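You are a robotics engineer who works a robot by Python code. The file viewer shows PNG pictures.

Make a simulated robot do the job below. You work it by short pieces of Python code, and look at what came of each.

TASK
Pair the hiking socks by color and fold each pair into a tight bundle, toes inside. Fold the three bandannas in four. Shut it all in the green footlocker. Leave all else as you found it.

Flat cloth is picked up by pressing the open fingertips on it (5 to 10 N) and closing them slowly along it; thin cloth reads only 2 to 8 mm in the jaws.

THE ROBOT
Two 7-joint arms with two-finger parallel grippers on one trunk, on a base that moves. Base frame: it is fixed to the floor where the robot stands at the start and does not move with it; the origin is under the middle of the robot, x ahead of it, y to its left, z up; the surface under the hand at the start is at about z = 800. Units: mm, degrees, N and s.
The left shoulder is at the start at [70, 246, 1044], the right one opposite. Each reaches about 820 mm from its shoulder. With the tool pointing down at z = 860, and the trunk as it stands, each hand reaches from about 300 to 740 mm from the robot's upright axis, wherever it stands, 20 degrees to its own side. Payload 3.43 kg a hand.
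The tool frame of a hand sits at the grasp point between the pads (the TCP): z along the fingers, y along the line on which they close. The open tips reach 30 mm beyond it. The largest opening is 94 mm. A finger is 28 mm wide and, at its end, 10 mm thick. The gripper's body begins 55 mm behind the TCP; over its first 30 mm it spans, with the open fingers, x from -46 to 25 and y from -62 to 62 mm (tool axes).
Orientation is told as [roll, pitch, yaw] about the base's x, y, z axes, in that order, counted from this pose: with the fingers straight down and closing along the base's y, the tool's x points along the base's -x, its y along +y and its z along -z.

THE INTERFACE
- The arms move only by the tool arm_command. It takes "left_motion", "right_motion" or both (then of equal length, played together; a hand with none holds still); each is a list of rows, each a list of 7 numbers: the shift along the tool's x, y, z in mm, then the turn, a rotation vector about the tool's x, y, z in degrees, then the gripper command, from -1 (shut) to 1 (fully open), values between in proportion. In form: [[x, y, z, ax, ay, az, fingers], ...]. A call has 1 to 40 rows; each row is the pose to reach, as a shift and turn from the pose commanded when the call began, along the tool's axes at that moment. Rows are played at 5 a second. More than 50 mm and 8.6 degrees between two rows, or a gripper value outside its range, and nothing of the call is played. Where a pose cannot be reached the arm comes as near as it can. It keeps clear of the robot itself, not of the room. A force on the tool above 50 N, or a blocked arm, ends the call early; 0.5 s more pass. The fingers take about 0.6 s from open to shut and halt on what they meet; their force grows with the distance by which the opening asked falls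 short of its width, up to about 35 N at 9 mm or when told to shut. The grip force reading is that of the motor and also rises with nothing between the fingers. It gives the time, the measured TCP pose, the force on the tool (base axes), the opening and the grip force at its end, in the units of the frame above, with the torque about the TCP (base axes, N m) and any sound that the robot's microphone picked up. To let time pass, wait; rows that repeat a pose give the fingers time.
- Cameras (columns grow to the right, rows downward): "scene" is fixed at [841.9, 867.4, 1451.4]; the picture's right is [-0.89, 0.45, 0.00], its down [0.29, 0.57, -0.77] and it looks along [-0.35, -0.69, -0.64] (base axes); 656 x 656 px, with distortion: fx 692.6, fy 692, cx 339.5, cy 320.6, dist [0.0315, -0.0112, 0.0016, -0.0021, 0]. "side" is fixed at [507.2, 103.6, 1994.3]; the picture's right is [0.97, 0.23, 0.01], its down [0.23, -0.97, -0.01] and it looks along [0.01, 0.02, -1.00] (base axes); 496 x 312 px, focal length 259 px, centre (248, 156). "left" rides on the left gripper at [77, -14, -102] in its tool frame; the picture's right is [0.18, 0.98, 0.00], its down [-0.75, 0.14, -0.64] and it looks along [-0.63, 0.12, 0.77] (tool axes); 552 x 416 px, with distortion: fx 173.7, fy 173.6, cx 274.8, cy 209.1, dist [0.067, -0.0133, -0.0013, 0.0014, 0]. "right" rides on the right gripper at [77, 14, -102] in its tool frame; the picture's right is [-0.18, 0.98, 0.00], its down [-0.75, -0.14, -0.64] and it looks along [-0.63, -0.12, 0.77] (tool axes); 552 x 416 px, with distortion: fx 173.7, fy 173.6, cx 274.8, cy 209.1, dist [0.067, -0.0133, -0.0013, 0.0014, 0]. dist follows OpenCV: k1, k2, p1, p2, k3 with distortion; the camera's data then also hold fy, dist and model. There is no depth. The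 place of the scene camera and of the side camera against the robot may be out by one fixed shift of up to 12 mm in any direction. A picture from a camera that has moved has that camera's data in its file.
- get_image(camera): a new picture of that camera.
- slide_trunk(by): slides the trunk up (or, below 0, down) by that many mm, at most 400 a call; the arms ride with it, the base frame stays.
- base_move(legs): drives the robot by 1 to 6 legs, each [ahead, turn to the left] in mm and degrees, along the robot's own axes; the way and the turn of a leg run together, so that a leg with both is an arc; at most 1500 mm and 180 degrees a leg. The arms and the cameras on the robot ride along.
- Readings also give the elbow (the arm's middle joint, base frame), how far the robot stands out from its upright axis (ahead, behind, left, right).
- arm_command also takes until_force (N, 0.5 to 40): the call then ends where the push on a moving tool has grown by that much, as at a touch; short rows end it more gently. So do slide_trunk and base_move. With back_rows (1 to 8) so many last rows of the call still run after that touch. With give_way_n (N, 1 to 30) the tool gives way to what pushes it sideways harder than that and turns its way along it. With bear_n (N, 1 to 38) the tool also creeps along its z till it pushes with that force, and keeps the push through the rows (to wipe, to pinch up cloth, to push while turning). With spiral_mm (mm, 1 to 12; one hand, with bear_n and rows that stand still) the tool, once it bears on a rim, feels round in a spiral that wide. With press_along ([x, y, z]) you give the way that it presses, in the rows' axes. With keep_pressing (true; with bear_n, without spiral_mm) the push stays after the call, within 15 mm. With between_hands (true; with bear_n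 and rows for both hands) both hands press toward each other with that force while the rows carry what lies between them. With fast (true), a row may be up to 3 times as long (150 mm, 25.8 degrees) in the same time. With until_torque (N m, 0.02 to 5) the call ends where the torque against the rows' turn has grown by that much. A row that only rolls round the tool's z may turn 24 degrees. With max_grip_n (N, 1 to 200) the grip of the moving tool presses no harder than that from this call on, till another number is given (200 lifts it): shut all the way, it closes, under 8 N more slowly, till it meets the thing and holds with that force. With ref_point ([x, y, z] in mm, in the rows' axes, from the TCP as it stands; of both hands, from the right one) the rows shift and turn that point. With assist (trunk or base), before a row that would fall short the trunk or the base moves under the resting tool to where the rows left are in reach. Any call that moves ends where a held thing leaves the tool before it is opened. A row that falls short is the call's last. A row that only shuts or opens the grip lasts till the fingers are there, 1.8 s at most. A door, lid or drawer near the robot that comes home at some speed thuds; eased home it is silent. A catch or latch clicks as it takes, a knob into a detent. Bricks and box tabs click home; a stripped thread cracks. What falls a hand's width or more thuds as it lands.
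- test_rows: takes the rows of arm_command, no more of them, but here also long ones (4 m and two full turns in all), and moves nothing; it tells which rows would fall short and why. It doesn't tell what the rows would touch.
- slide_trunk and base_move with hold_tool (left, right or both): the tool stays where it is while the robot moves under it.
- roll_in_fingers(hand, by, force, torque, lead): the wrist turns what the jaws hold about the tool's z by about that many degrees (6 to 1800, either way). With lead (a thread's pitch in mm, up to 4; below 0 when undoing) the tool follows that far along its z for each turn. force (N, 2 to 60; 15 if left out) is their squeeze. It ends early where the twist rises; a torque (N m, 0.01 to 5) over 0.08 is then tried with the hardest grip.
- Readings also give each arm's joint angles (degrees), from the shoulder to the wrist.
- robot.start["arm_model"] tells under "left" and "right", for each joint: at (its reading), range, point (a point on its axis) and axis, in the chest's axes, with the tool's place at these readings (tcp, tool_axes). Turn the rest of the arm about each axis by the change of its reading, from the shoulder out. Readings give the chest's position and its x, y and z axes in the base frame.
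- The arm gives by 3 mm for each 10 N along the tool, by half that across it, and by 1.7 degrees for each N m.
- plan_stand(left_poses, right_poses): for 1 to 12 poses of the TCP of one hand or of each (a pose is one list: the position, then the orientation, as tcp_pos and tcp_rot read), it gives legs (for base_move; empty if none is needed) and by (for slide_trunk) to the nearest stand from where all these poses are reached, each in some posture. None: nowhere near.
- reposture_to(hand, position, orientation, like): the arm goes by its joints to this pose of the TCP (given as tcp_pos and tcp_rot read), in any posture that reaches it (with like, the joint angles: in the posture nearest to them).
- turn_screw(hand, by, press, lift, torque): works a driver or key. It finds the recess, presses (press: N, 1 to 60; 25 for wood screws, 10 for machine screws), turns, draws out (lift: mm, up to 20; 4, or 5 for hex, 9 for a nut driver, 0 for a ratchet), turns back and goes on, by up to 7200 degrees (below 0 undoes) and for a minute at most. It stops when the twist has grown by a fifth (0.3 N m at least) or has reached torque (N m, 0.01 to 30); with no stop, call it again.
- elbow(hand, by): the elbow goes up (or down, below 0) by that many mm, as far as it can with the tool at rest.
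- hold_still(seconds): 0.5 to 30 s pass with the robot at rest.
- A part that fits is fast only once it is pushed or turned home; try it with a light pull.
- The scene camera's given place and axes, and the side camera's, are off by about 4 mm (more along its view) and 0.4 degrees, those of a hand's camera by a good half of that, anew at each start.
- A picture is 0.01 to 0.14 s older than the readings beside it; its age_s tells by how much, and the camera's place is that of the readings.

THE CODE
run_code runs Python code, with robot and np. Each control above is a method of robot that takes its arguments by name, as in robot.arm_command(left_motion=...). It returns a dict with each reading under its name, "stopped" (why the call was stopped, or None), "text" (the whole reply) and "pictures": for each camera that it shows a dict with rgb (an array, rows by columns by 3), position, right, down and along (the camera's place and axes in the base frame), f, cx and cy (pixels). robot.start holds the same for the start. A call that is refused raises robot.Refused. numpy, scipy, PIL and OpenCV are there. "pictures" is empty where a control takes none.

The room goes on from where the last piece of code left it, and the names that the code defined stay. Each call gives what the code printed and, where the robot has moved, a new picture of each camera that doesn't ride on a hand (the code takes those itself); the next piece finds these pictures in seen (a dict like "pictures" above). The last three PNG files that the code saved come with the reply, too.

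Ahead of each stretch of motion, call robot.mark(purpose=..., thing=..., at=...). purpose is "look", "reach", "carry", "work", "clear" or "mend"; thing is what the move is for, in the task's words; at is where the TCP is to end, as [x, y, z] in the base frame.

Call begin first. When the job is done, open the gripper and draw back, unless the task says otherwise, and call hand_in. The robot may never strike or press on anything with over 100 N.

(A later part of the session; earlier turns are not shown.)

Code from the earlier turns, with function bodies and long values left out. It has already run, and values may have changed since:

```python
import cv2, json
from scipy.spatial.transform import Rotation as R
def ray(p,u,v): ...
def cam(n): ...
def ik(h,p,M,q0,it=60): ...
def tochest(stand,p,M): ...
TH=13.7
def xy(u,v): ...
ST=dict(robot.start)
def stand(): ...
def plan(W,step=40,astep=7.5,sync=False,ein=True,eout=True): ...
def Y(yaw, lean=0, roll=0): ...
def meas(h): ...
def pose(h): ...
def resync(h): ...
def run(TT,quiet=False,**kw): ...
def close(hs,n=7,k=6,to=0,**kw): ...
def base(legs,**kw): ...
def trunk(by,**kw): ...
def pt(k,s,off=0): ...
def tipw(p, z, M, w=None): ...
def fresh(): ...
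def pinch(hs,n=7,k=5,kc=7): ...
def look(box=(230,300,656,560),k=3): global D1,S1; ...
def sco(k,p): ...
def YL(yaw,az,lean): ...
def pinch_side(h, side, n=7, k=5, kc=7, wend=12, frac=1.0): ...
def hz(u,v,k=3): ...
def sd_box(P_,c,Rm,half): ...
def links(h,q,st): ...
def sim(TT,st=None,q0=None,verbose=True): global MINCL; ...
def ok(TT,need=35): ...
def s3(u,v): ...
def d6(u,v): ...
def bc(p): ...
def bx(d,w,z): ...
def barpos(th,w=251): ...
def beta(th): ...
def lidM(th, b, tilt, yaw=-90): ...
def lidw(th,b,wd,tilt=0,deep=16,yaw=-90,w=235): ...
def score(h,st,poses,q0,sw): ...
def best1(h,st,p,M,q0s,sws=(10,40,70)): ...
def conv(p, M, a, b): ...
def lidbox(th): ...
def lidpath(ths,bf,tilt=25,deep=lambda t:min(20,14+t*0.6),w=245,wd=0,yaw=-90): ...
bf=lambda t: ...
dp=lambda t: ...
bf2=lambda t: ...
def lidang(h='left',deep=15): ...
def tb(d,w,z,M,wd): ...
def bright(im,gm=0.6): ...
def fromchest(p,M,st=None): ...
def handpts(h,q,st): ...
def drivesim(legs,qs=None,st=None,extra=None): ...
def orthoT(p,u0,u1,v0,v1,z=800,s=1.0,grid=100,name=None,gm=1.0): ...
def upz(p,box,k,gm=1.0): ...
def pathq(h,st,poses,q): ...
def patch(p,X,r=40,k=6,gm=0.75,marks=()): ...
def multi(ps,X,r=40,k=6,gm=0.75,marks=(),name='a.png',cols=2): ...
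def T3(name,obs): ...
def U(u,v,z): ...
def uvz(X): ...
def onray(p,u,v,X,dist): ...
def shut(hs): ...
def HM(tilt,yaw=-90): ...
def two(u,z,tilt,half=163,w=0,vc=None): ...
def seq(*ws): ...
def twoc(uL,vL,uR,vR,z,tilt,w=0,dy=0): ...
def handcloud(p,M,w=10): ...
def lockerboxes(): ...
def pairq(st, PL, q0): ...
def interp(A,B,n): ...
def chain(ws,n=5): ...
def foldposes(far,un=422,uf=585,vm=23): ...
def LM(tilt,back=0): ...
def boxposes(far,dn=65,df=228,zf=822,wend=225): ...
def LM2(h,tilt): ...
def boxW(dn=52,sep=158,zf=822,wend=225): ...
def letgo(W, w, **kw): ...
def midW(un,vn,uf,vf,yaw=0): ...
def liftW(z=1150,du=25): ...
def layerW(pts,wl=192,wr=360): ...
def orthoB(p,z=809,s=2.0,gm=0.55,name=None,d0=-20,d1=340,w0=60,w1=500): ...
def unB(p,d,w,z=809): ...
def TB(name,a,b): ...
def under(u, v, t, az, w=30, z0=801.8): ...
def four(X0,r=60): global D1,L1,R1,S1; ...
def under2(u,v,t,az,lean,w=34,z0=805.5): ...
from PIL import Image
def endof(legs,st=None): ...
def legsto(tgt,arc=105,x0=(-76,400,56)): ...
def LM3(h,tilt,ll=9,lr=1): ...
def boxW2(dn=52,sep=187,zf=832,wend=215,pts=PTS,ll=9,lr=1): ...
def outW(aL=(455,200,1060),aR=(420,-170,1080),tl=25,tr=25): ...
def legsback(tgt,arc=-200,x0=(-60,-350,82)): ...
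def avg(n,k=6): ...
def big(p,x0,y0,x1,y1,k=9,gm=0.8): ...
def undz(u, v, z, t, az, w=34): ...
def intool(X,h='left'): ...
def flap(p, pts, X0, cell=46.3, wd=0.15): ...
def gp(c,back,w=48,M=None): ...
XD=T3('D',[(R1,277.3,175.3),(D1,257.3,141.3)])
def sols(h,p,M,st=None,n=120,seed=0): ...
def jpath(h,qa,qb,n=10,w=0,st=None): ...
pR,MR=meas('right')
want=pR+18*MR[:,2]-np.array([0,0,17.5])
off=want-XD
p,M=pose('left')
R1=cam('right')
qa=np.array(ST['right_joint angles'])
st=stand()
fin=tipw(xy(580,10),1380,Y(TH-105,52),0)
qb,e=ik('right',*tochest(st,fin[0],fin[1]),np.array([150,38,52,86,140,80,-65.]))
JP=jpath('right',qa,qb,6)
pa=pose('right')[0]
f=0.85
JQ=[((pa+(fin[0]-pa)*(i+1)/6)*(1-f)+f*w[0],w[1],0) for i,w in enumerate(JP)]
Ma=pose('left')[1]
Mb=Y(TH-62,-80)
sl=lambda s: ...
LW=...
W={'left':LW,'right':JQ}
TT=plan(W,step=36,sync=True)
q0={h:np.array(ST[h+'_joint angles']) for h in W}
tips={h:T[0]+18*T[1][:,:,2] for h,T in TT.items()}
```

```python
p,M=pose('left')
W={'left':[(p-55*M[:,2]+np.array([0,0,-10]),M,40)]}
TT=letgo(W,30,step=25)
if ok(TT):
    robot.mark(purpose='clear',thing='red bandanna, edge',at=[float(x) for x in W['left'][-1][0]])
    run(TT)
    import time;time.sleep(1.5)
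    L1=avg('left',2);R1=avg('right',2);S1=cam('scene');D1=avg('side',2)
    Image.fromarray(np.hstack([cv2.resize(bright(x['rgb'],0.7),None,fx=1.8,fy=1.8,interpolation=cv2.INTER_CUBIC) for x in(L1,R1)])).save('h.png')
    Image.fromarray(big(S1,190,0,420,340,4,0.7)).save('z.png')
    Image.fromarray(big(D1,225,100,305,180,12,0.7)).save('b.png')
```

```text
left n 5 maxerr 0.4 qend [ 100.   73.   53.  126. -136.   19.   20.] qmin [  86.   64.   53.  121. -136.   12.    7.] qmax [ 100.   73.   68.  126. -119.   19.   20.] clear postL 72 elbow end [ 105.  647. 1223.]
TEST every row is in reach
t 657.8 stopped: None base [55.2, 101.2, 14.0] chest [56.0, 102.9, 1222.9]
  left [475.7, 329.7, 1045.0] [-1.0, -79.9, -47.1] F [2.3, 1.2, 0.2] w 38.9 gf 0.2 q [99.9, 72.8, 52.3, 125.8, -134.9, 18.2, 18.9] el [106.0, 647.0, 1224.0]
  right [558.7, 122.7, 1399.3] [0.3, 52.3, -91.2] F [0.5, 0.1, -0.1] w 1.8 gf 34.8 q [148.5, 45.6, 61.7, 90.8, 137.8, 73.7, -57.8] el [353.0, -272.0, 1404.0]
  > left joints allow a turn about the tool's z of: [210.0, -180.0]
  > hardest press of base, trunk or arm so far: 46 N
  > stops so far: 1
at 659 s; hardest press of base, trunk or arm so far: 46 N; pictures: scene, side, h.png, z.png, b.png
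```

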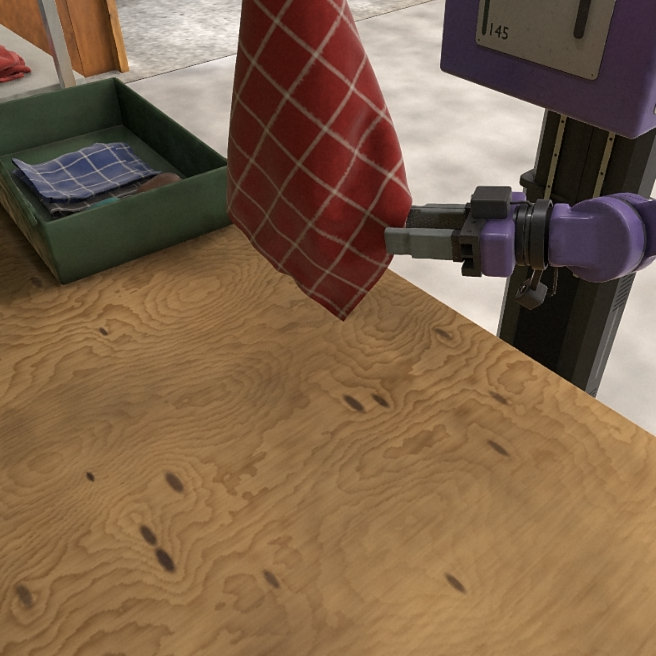

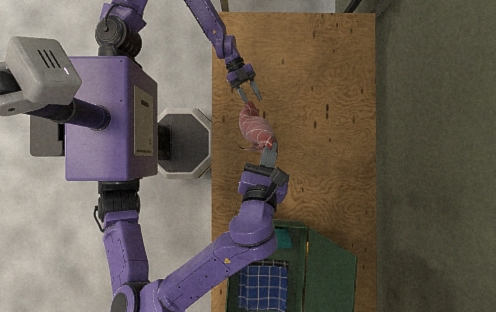

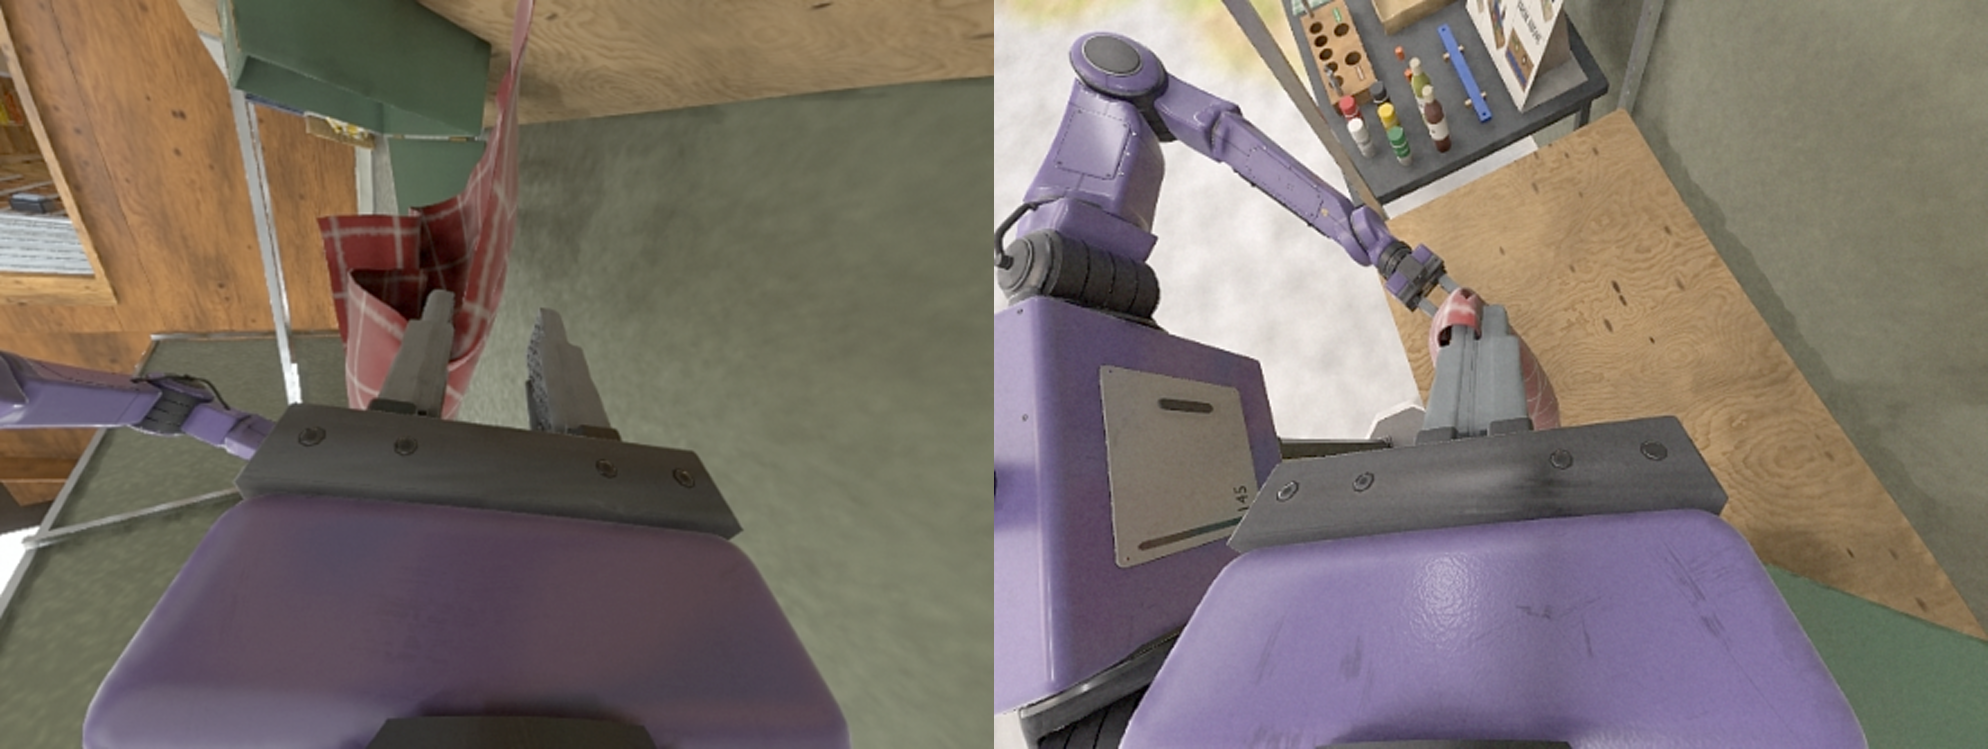

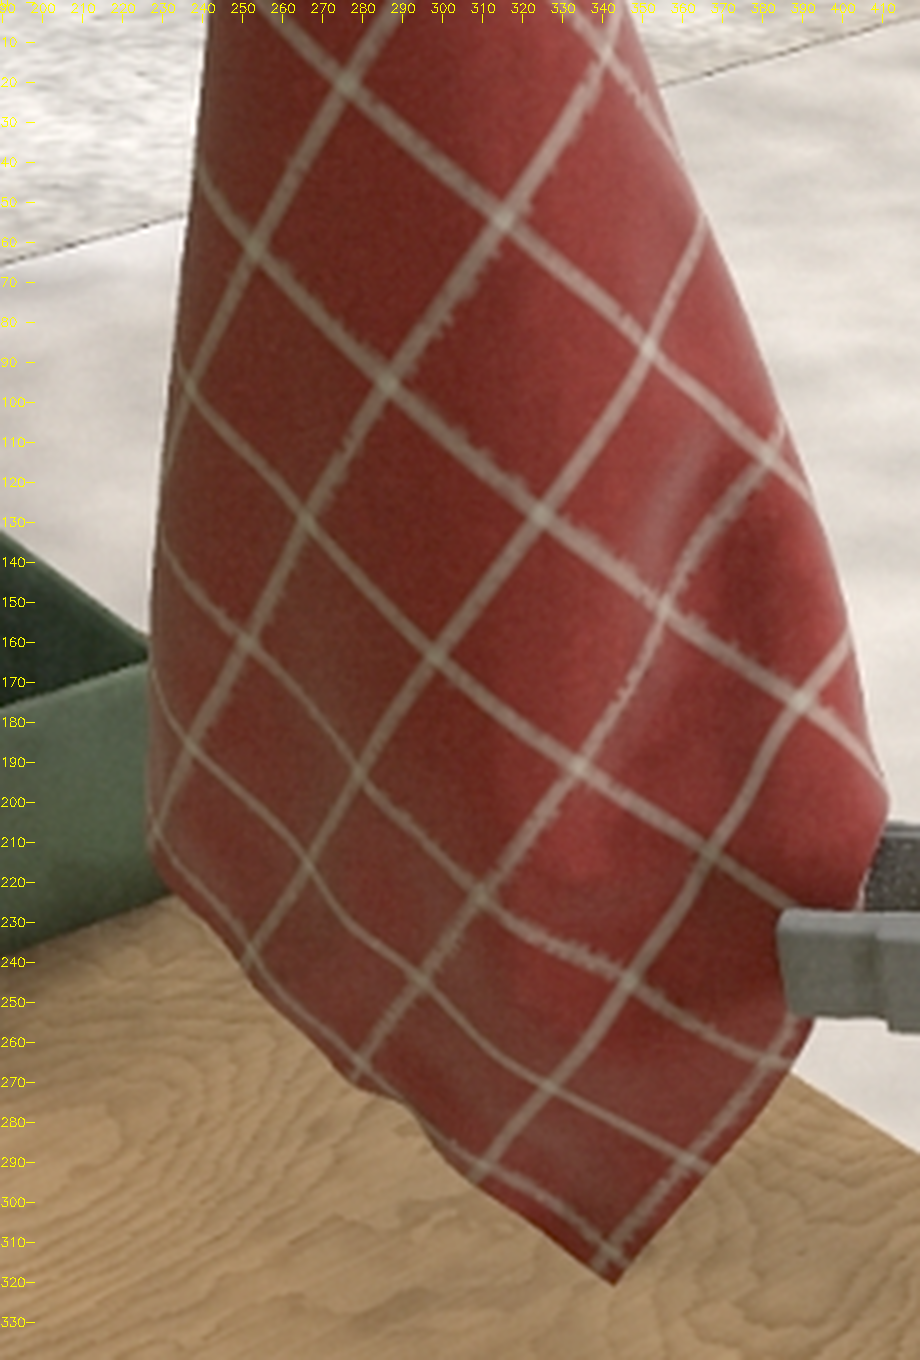

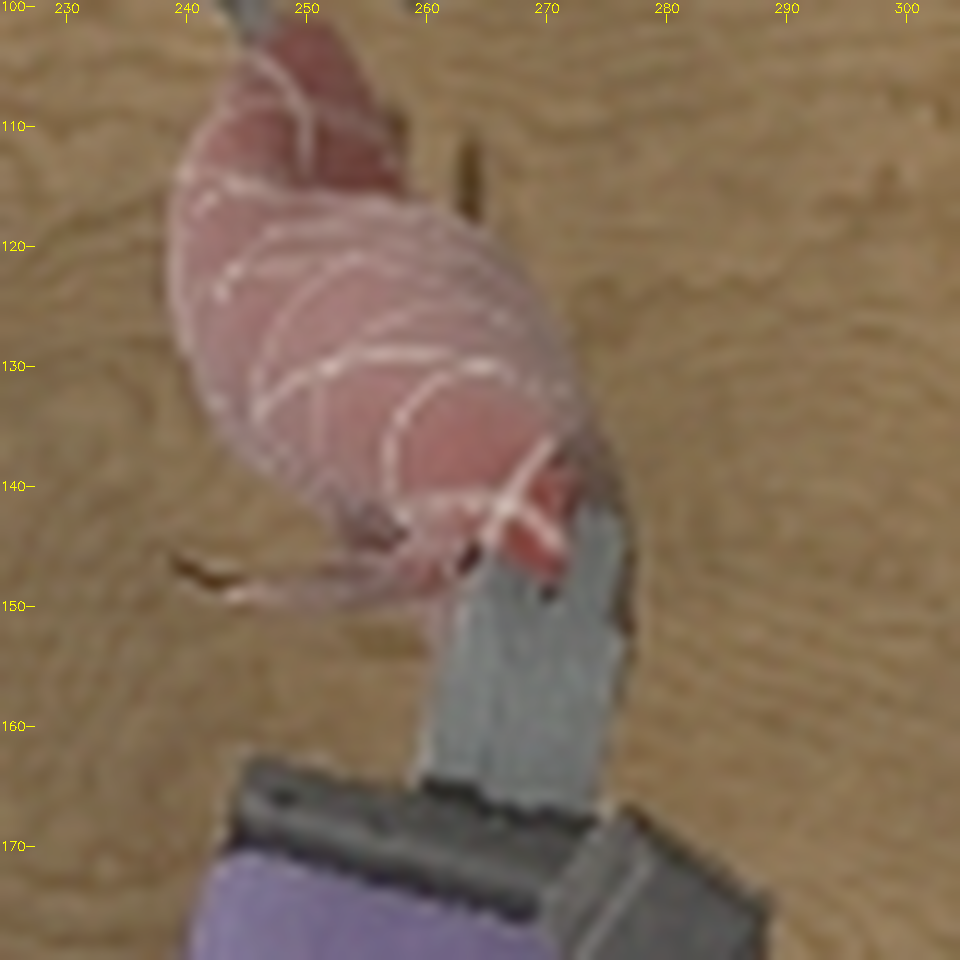

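```python
L1=avg('left',3);S2=cam('scene');R1=avg('right',3)
print(np.abs(S2['rgb'].astype(int)-S1['rgb']).mean())
Image.fromarray(np.hstack([big(L1,165,90,325,240,6,0.65),big(S2,340,160,490,310,6,0.7)])).save('a.png')
Image.fromarray(big(R1,215,130,315,220,10,0.7)).save('b.png')
```

```text
1.4790721668649613
at 659 s; hardest press of base, trunk or arm so far: 46 N; pictures: a.png, b.png
```

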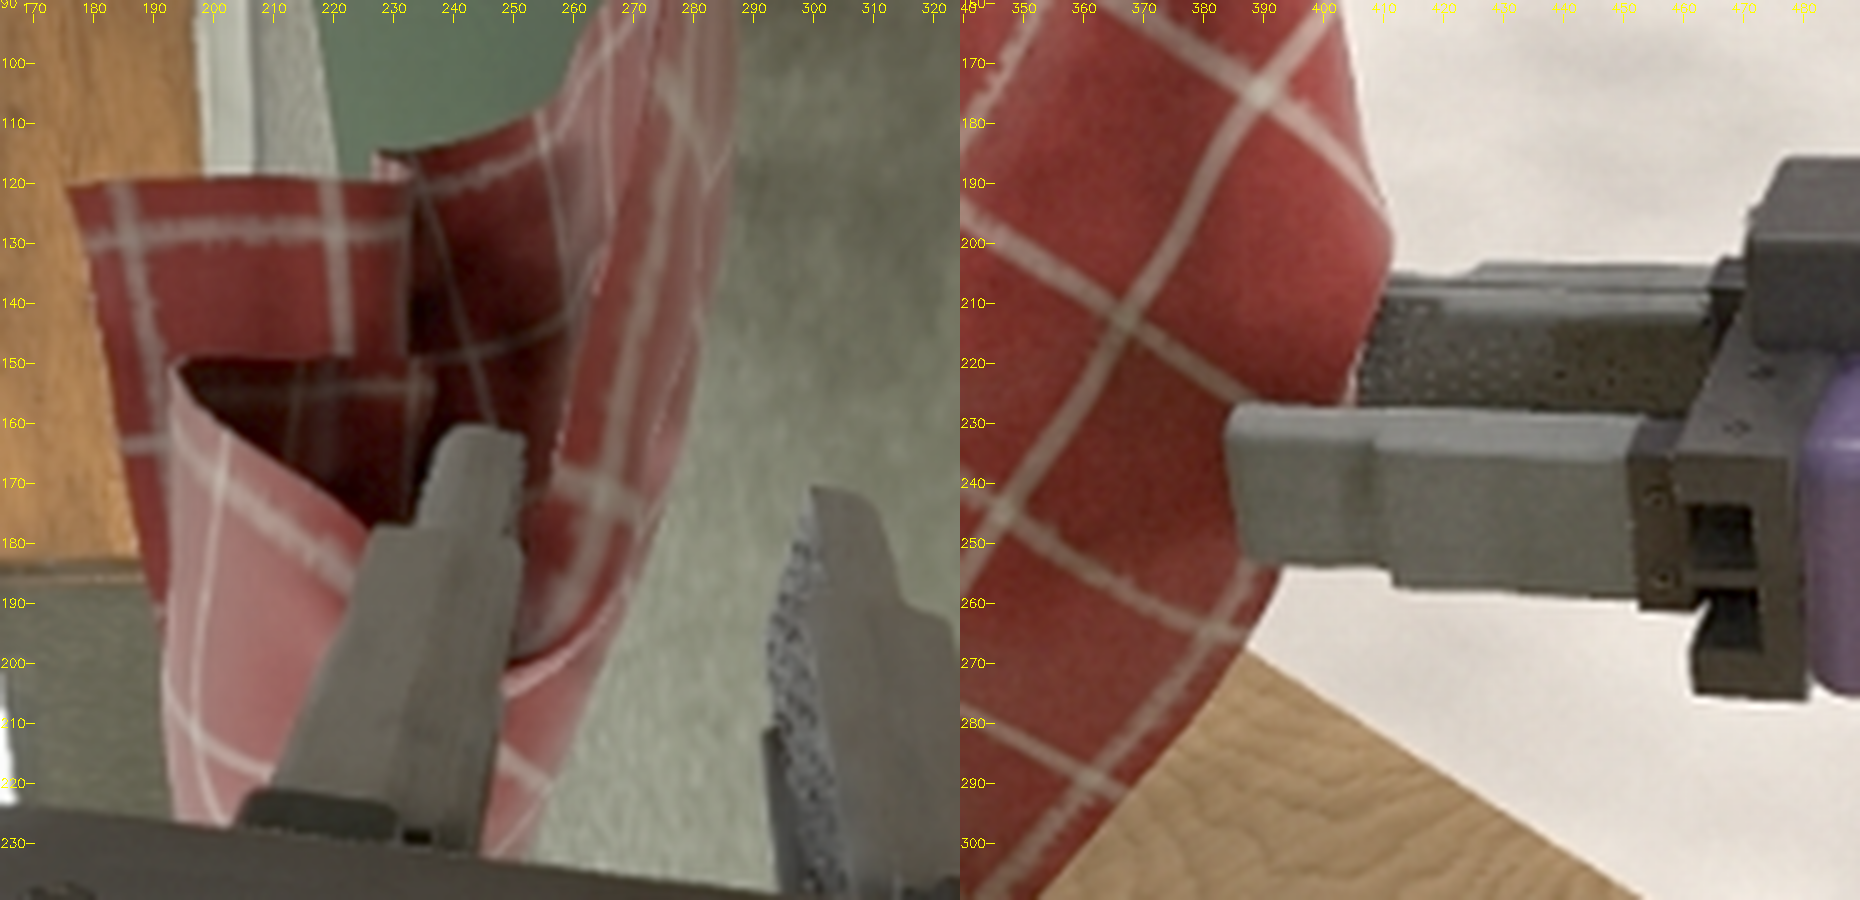

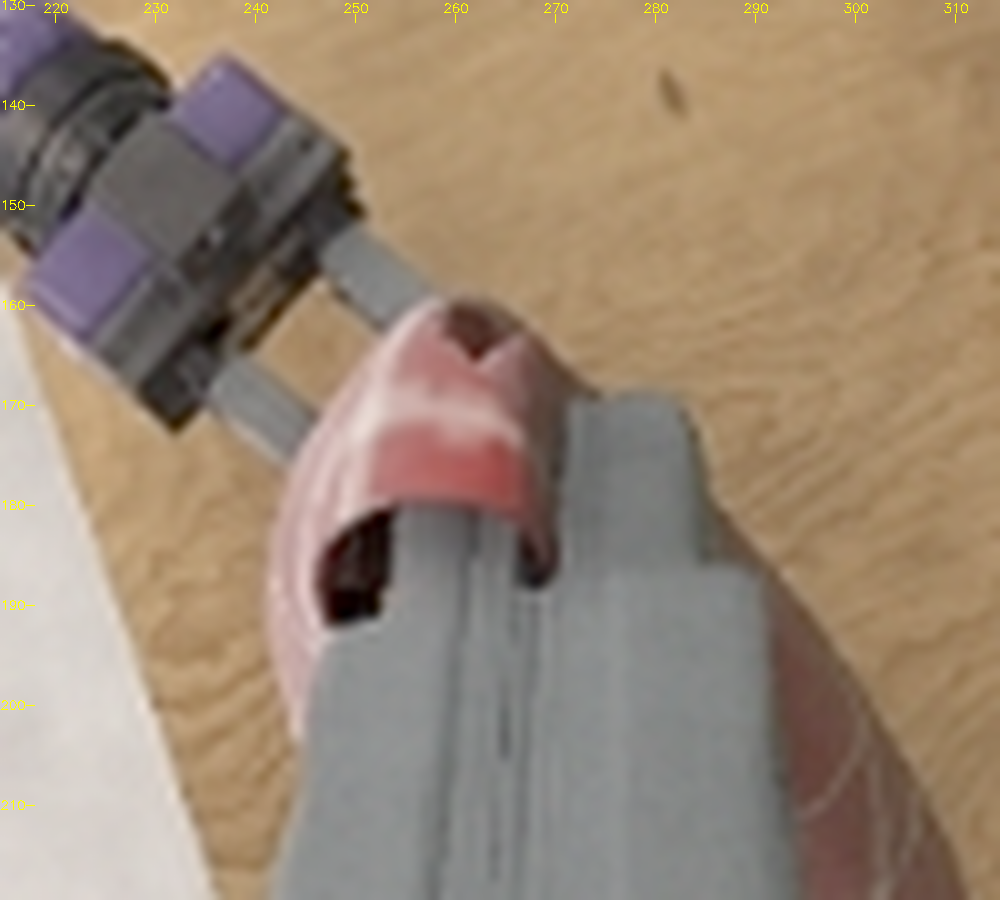

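```python
p,M=pose('left')
W={'left':[(p-12*M[:,2]+np.array([0,0,-45]),M,40)]}
TT=plan(W,step=22)
def views():
    global L1,R1,S1,D1
    L1=avg('left',2);R1=avg('right',2);S1=cam('scene');D1=avg('side',2)
    Image.fromarray(cv2.resize(bright(L1['rgb'][0:260,100:420],0.6),None,fx=4,fy=4,interpolation=cv2.INTER_CUBIC)).save('h.png')
    Image.fromarray(big(S1,170,0,420,340,4,0.7)).save('z.png')
    Image.fromarray(big(D1,225,105,305,185,12,0.7)).save('b.png')
if ok(TT):
    robot.mark(purpose='mend',thing='red bandanna, free the hooked edge',at=[float(x) for x in W['left'][-1][0]])
    run(TT)
    time.sleep(2.0);views()
```

```text
left n 4 maxerr 0.3 qend [  93.   72.   52.  122. -136.   24.   12.] qmin [  93.   72.   52.  122. -136.   20.   12.] qmax [  99.   73.   52.  125. -136.   24.   18.] clear postL 93 elbow end [ 110.  646. 1210.]
TEST every row is in reach
t 660.3 stopped: None base [55.2, 101.2, 14.0] chest [56.1, 102.8, 1223.6]
  left [467.2, 338.4, 1001.8] [-1.1, -79.9, -47.0] F [2.5, 1.2, 0.6] w 38.9 gf 0.2 q [90.7, 72.2, 54.2, 122.1, -136.2, 23.5, 11.9] el [108.0, 646.0, 1208.0]
  right [558.8, 122.6, 1399.2] [0.3, 52.3, -91.2] F [0.5, -0.1, -0.1] w 1.8 gf 35.2 q [148.4, 45.7, 61.7, 90.9, 137.8, 73.7, -57.8] el [353.0, -272.0, 1405.0]
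  > left joints allow a turn about the tool's z of: [210.0, -190.0]
  > hardest press of base, trunk or arm so far: 46 N
  > stops so far: 1
at 663 s; hardest press of base, trunk or arm so far: 46 N; pictures: scene, side, h.png, z.png, b.png
```

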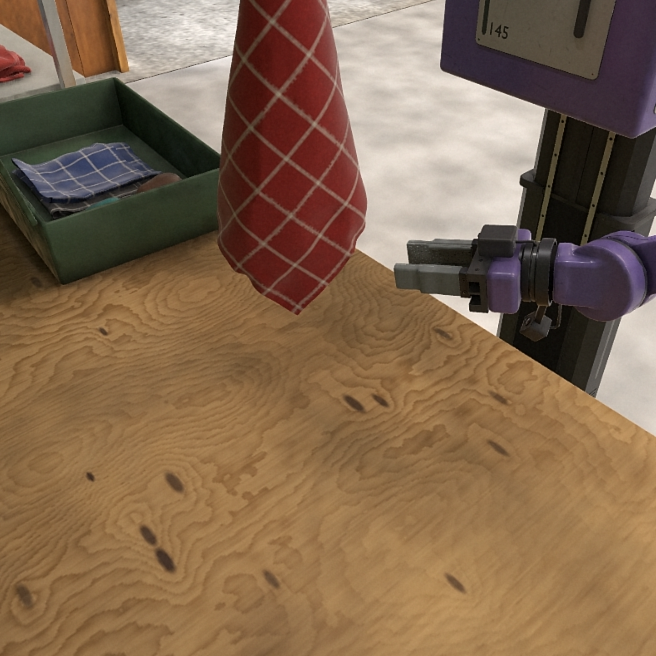

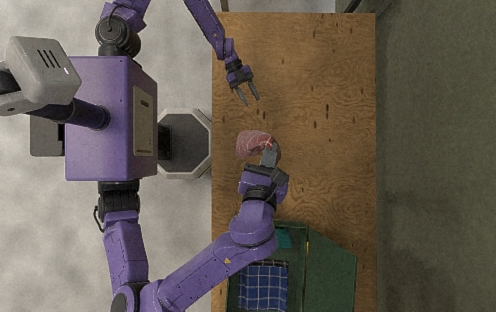

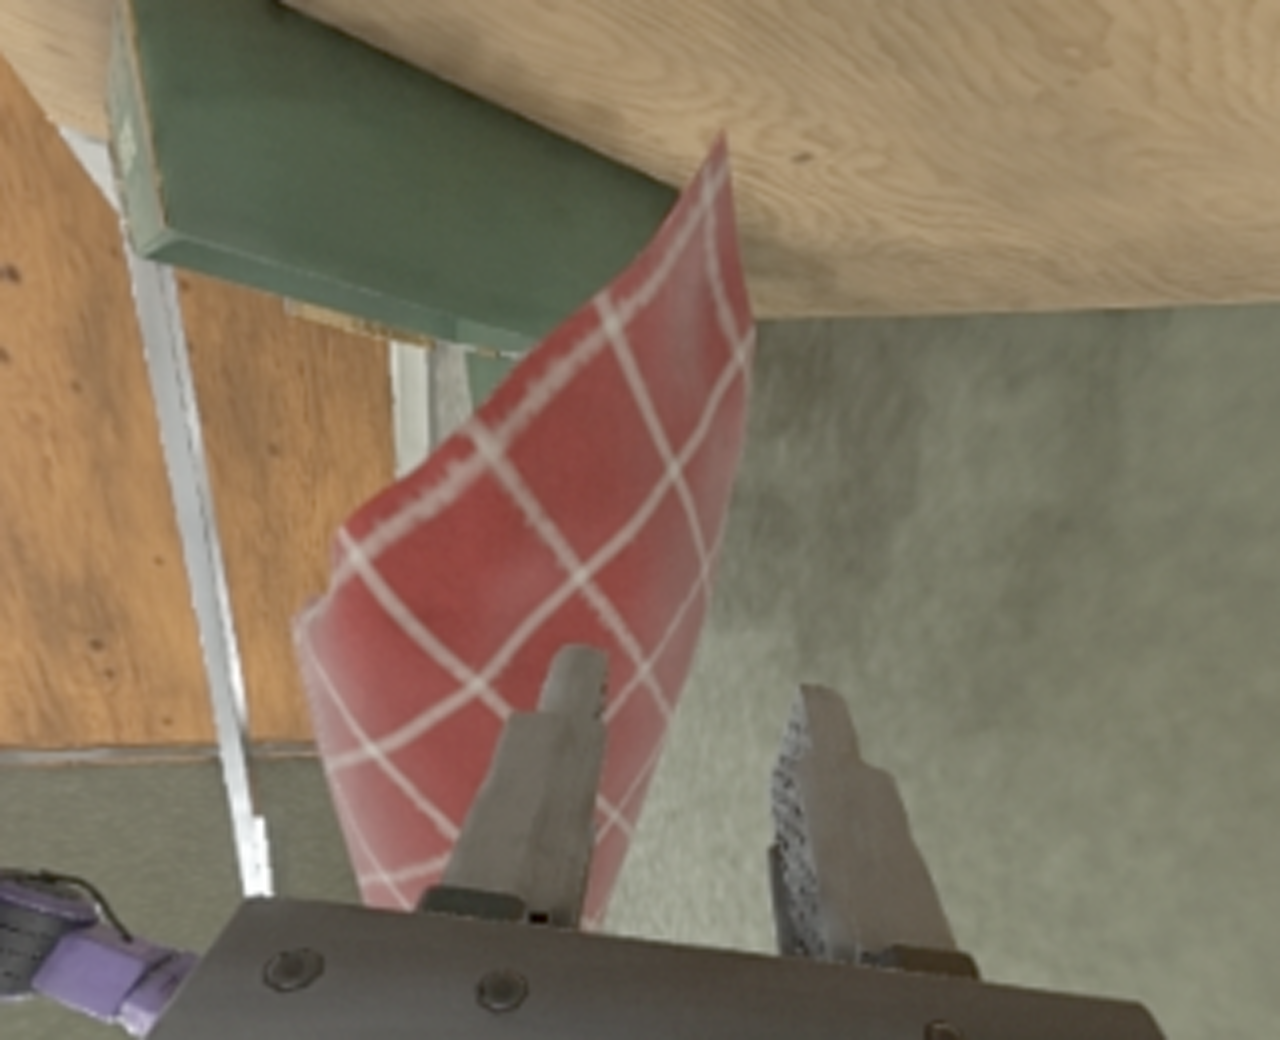

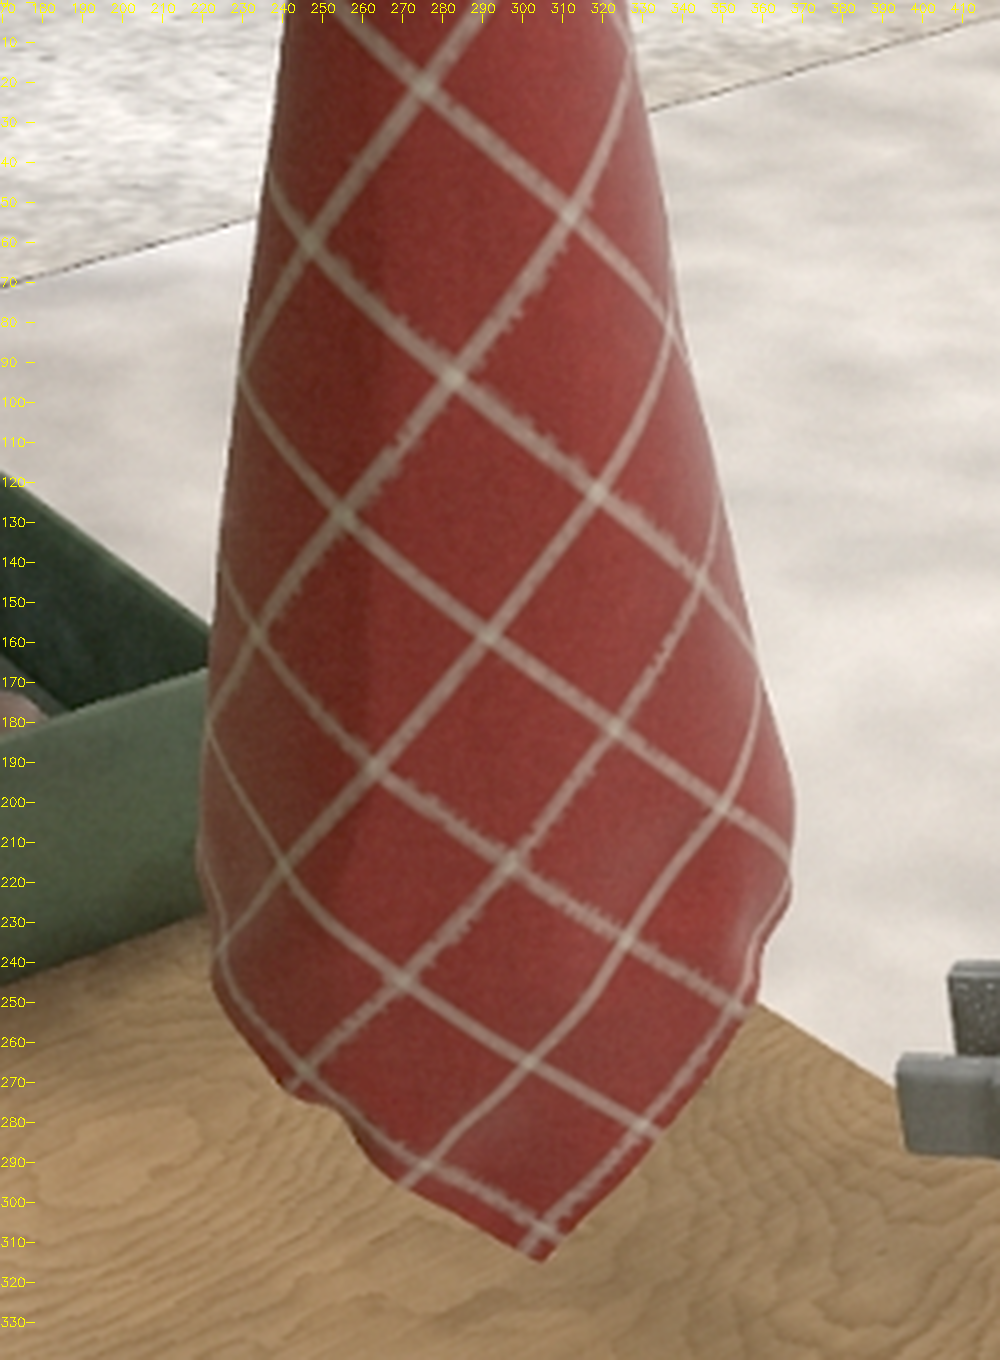

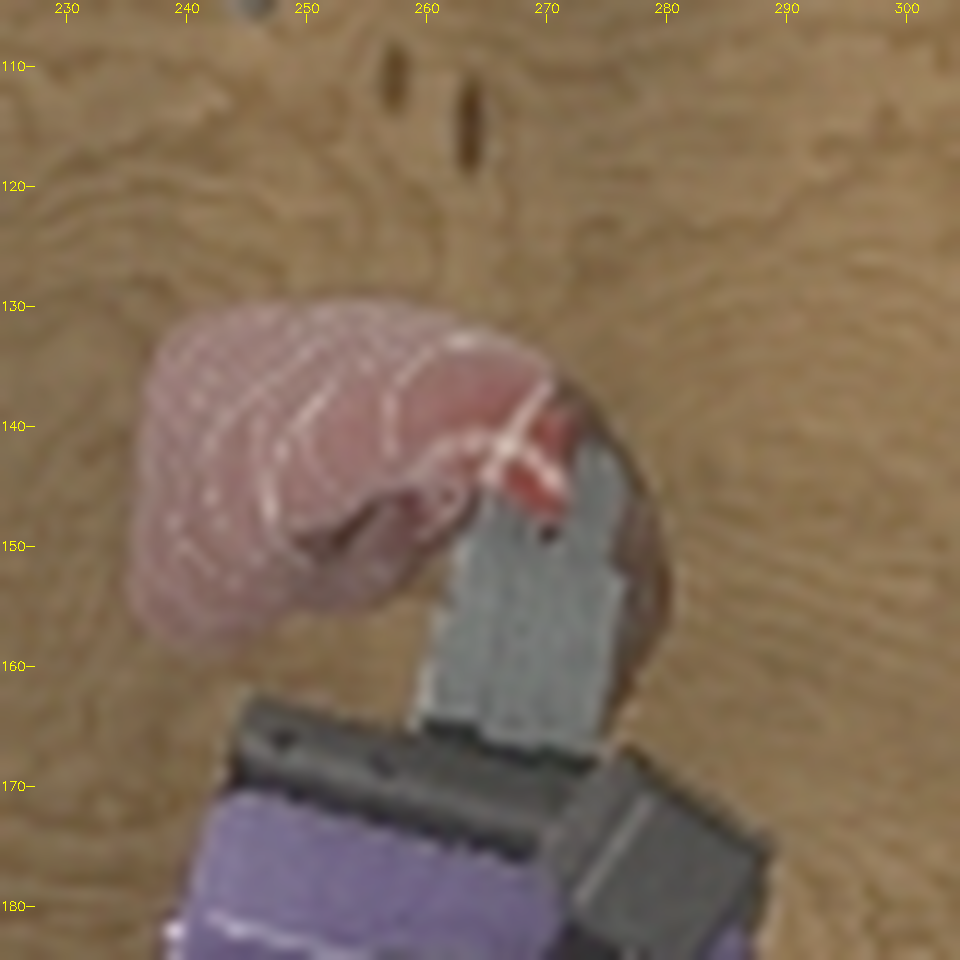

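```python
W={'right':[tipw(xy(610,-10),1382,Y(TH-150,54),0),tipw(xy(635,-40),1382,Y(TH-195,58),0)],
   'left':[tipw(xy(530,160),992,Y(TH-52,-82),40),tipw(xy(505,110),988,Y(TH-44,-84),40)]}
TT=plan(W,step=30,astep=6,sync=True)
q0={h:np.array(ST[h+'_joint angles']) for h in W}
r=pairq(stand(),{h:list(zip(T[0],T[1])) for h,T in TT.items()},q0);print(r[:4],len(TT['left'][0]))
ok(TT)
```

```text
(0.3, 3, 353, (363, 'right', 'lid')) 17
right n 17 maxerr 0.3 qend [167.  21.  50. 101.  77.  80.  57.] qmin [149.  21.  48.  92.  77.  52. -54.] qmax [167.  46.  61. 107. 137.  80.  57.] clear locker 389 elbow end [ 282. -181. 1490.]
left n 17 maxerr 0.2 qend [ 64.  59.  69. 134. -67.  48. -81.] qmin [  64.   59.   55.  122. -135.   20.  -81.] qmax [ 90.  73.  71. 134. -67.  48.  10.] clear postL 82 elbow end [ 153.  622. 1139.]
TEST every row is in reach
at 666 s; hardest press of base, trunk or arm so far: 46 N; pictures: scene, side
```

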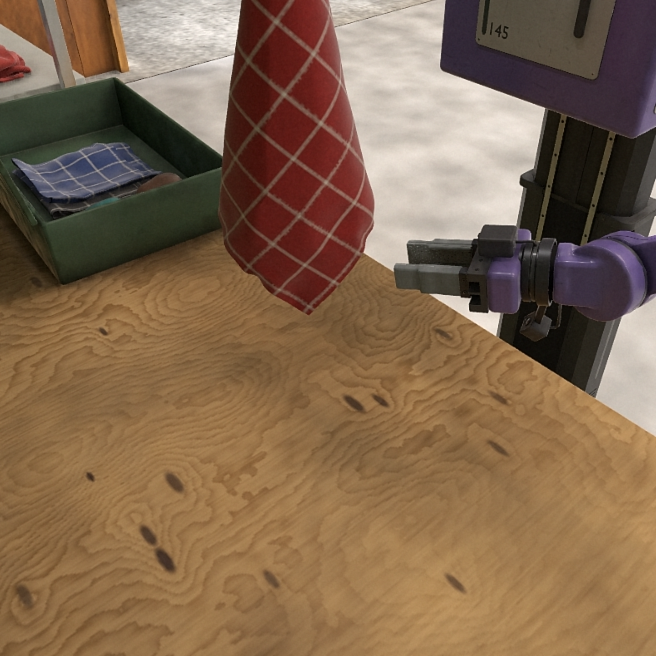

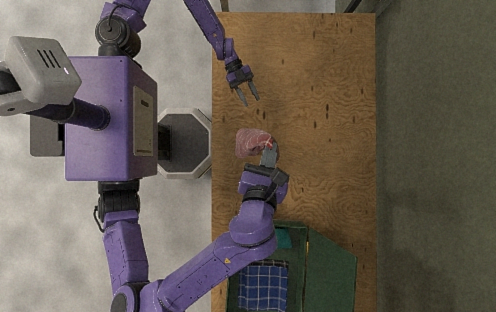

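```python
robot.mark(purpose='reach',thing='red bandanna, side corner',at=[float(x) for x in W['left'][-1][0]])
run(TT)
time.sleep(2.5);views()
Image.fromarray(big(D1,240,115,320,195,12,0.7)).save('b.png')
```

```text
t 670.1 stopped: None base [55.2, 101.1, 14.0] chest [56.2, 102.9, 1223.3]
  left [439.0, 240.2, 990.8] [-1.6, -84.2, -28.8] F [2.1, 1.2, 0.3] w 38.9 gf 0.0 q [63.0, 59.1, 70.0, 134.1, -67.5, 48.2, -80.7] el [153.0, 622.0, 1136.0]
  right [599.2, 111.0, 1398.4] [-0.2, 58.3, 178.4] F [-1.6, -0.5, -0.3] w 1.8 gf 35.0 q [155.7, 28.4, 63.4, 101.6, 60.3, 94.2, 52.2] el [328.9, -201.0, 1461.0]
  > left joints allow a turn about the tool's z of: [100.0, -330.0]
  > right joints allow a turn about the tool's z of: [180.0, -230.0]
  > hardest press of base, trunk or arm so far: 46 N
  > stops so far: 1
at 673 s; hardest press of base, trunk or arm so far: 46 N; pictures: scene, side, h.png, z.png, b.png
```

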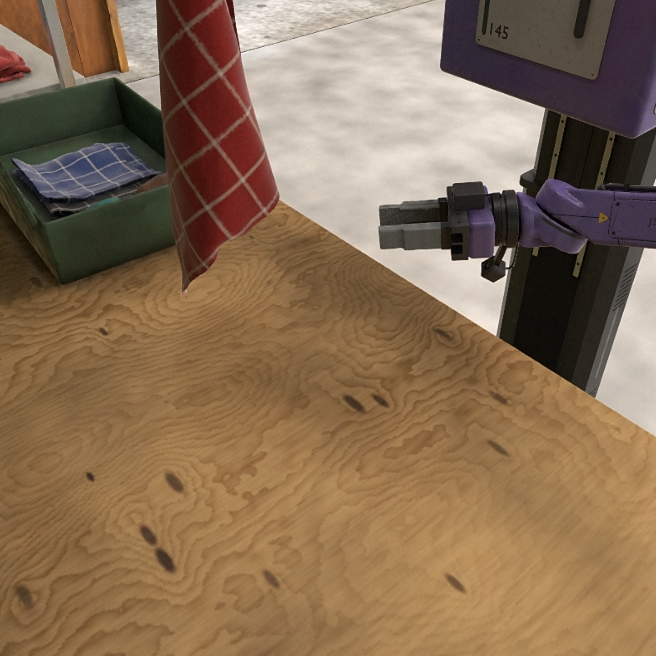

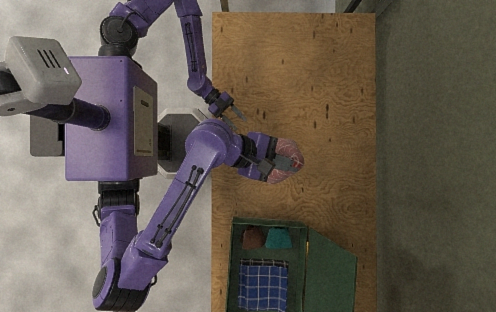

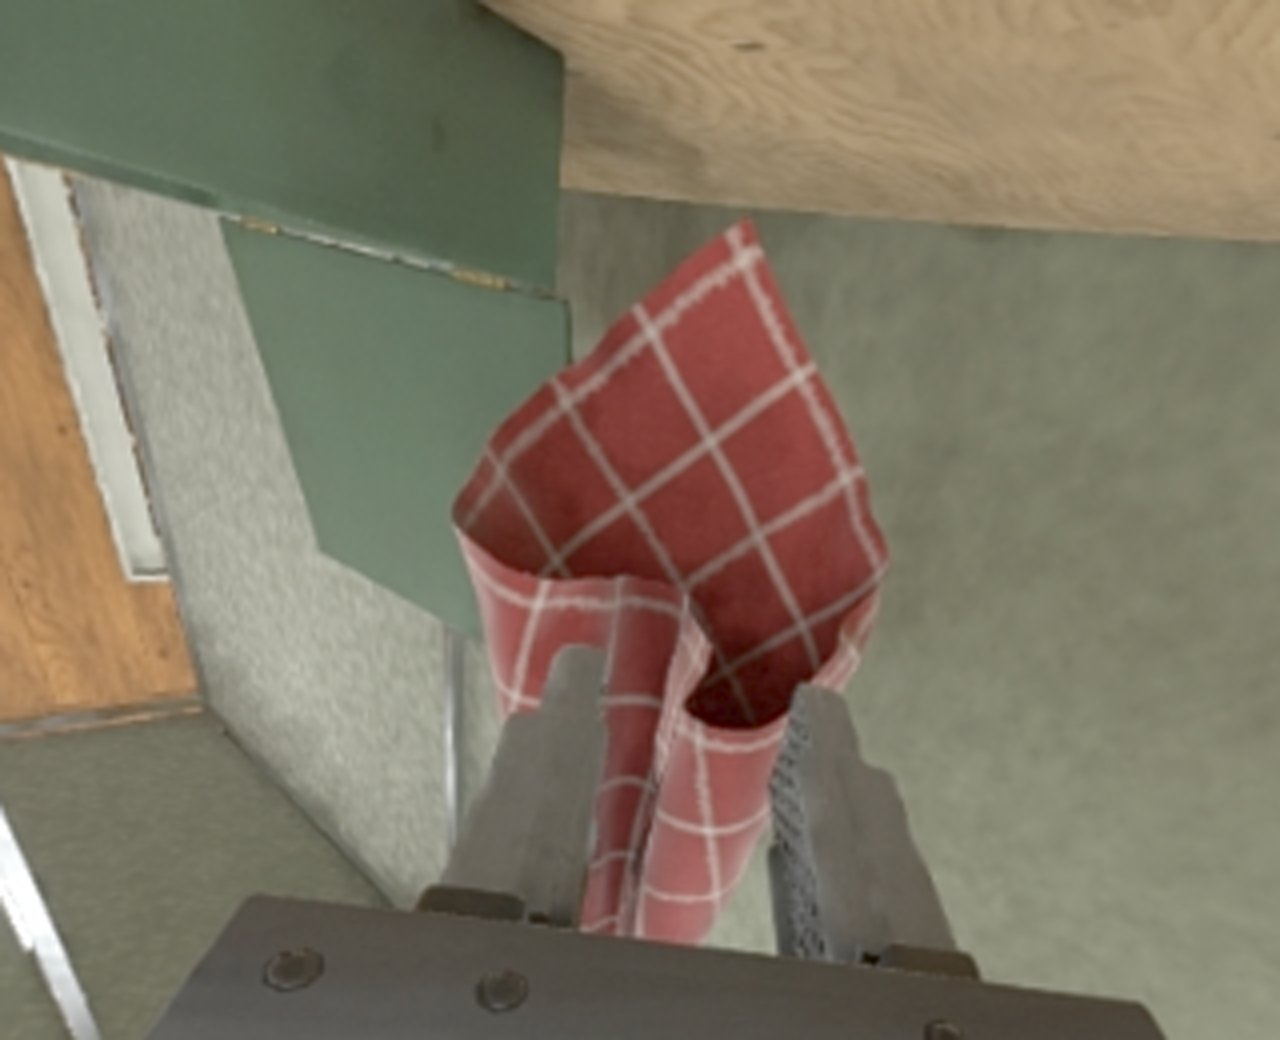

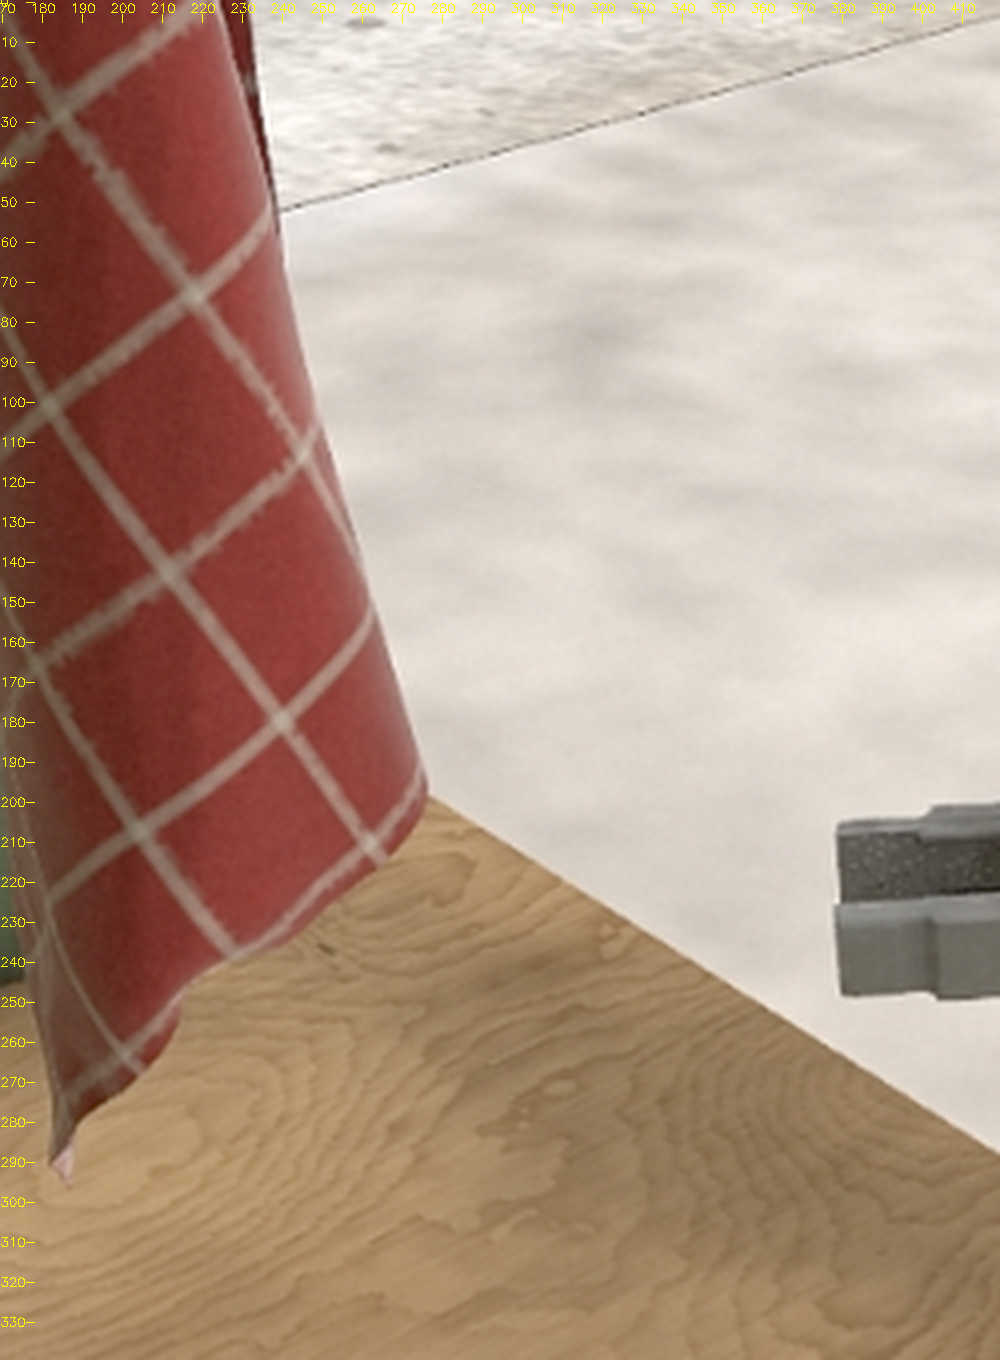

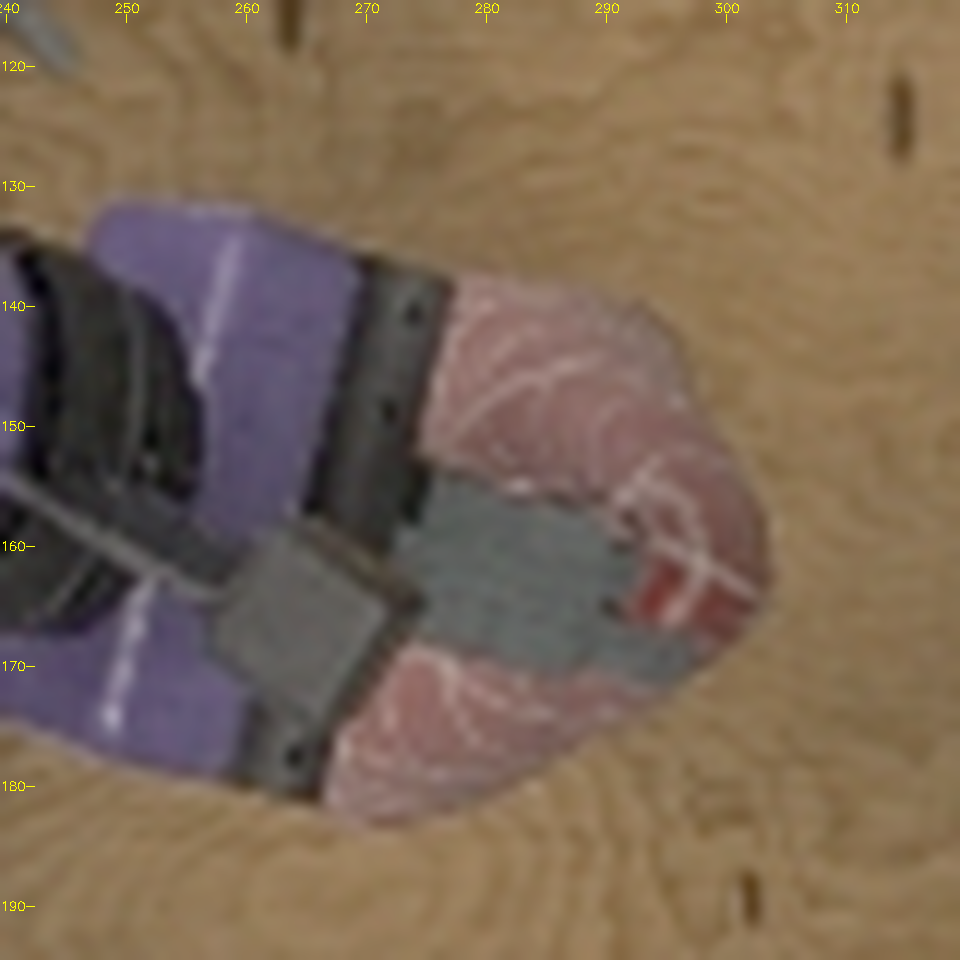

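```python
L1=avg('left',6)
Image.fromarray(big(L1,205,110,330,240,10,0.75)).save('a.png')
print(uvz(L1['position']))
for nm,px in(('A',(287,55)),('c1',(272,149)),('c2',(278,163))):
    r=ray(L1,*px);r/=np.linalg.norm(r)
    print(nm,[tuple(int(x) for x in uvz(L1['position']+d*r)) for d in(240,280,320,360,400)])
T3('A',[(L1,287,55),(S1,187,296)])
```

```text
[394. 197. 923.]
A [(573, 39, 895), (602, 12, 890), (632, -14, 885), (662, -40, 880), (692, -67, 876)]
c1 [(568, 44, 985), (597, 18, 995), (626, -7, 1006), (655, -33, 1016), (685, -59, 1026)]
c2 [(572, 55, 1000), (602, 31, 1013), (631, 8, 1025), (661, -16, 1038), (691, -40, 1051)]
A uv [692. -65.] z 874.5 [1.6, 1.6]
at 674 s; hardest press of base, trunk or arm so far: 46 N; pictures: a.png
```

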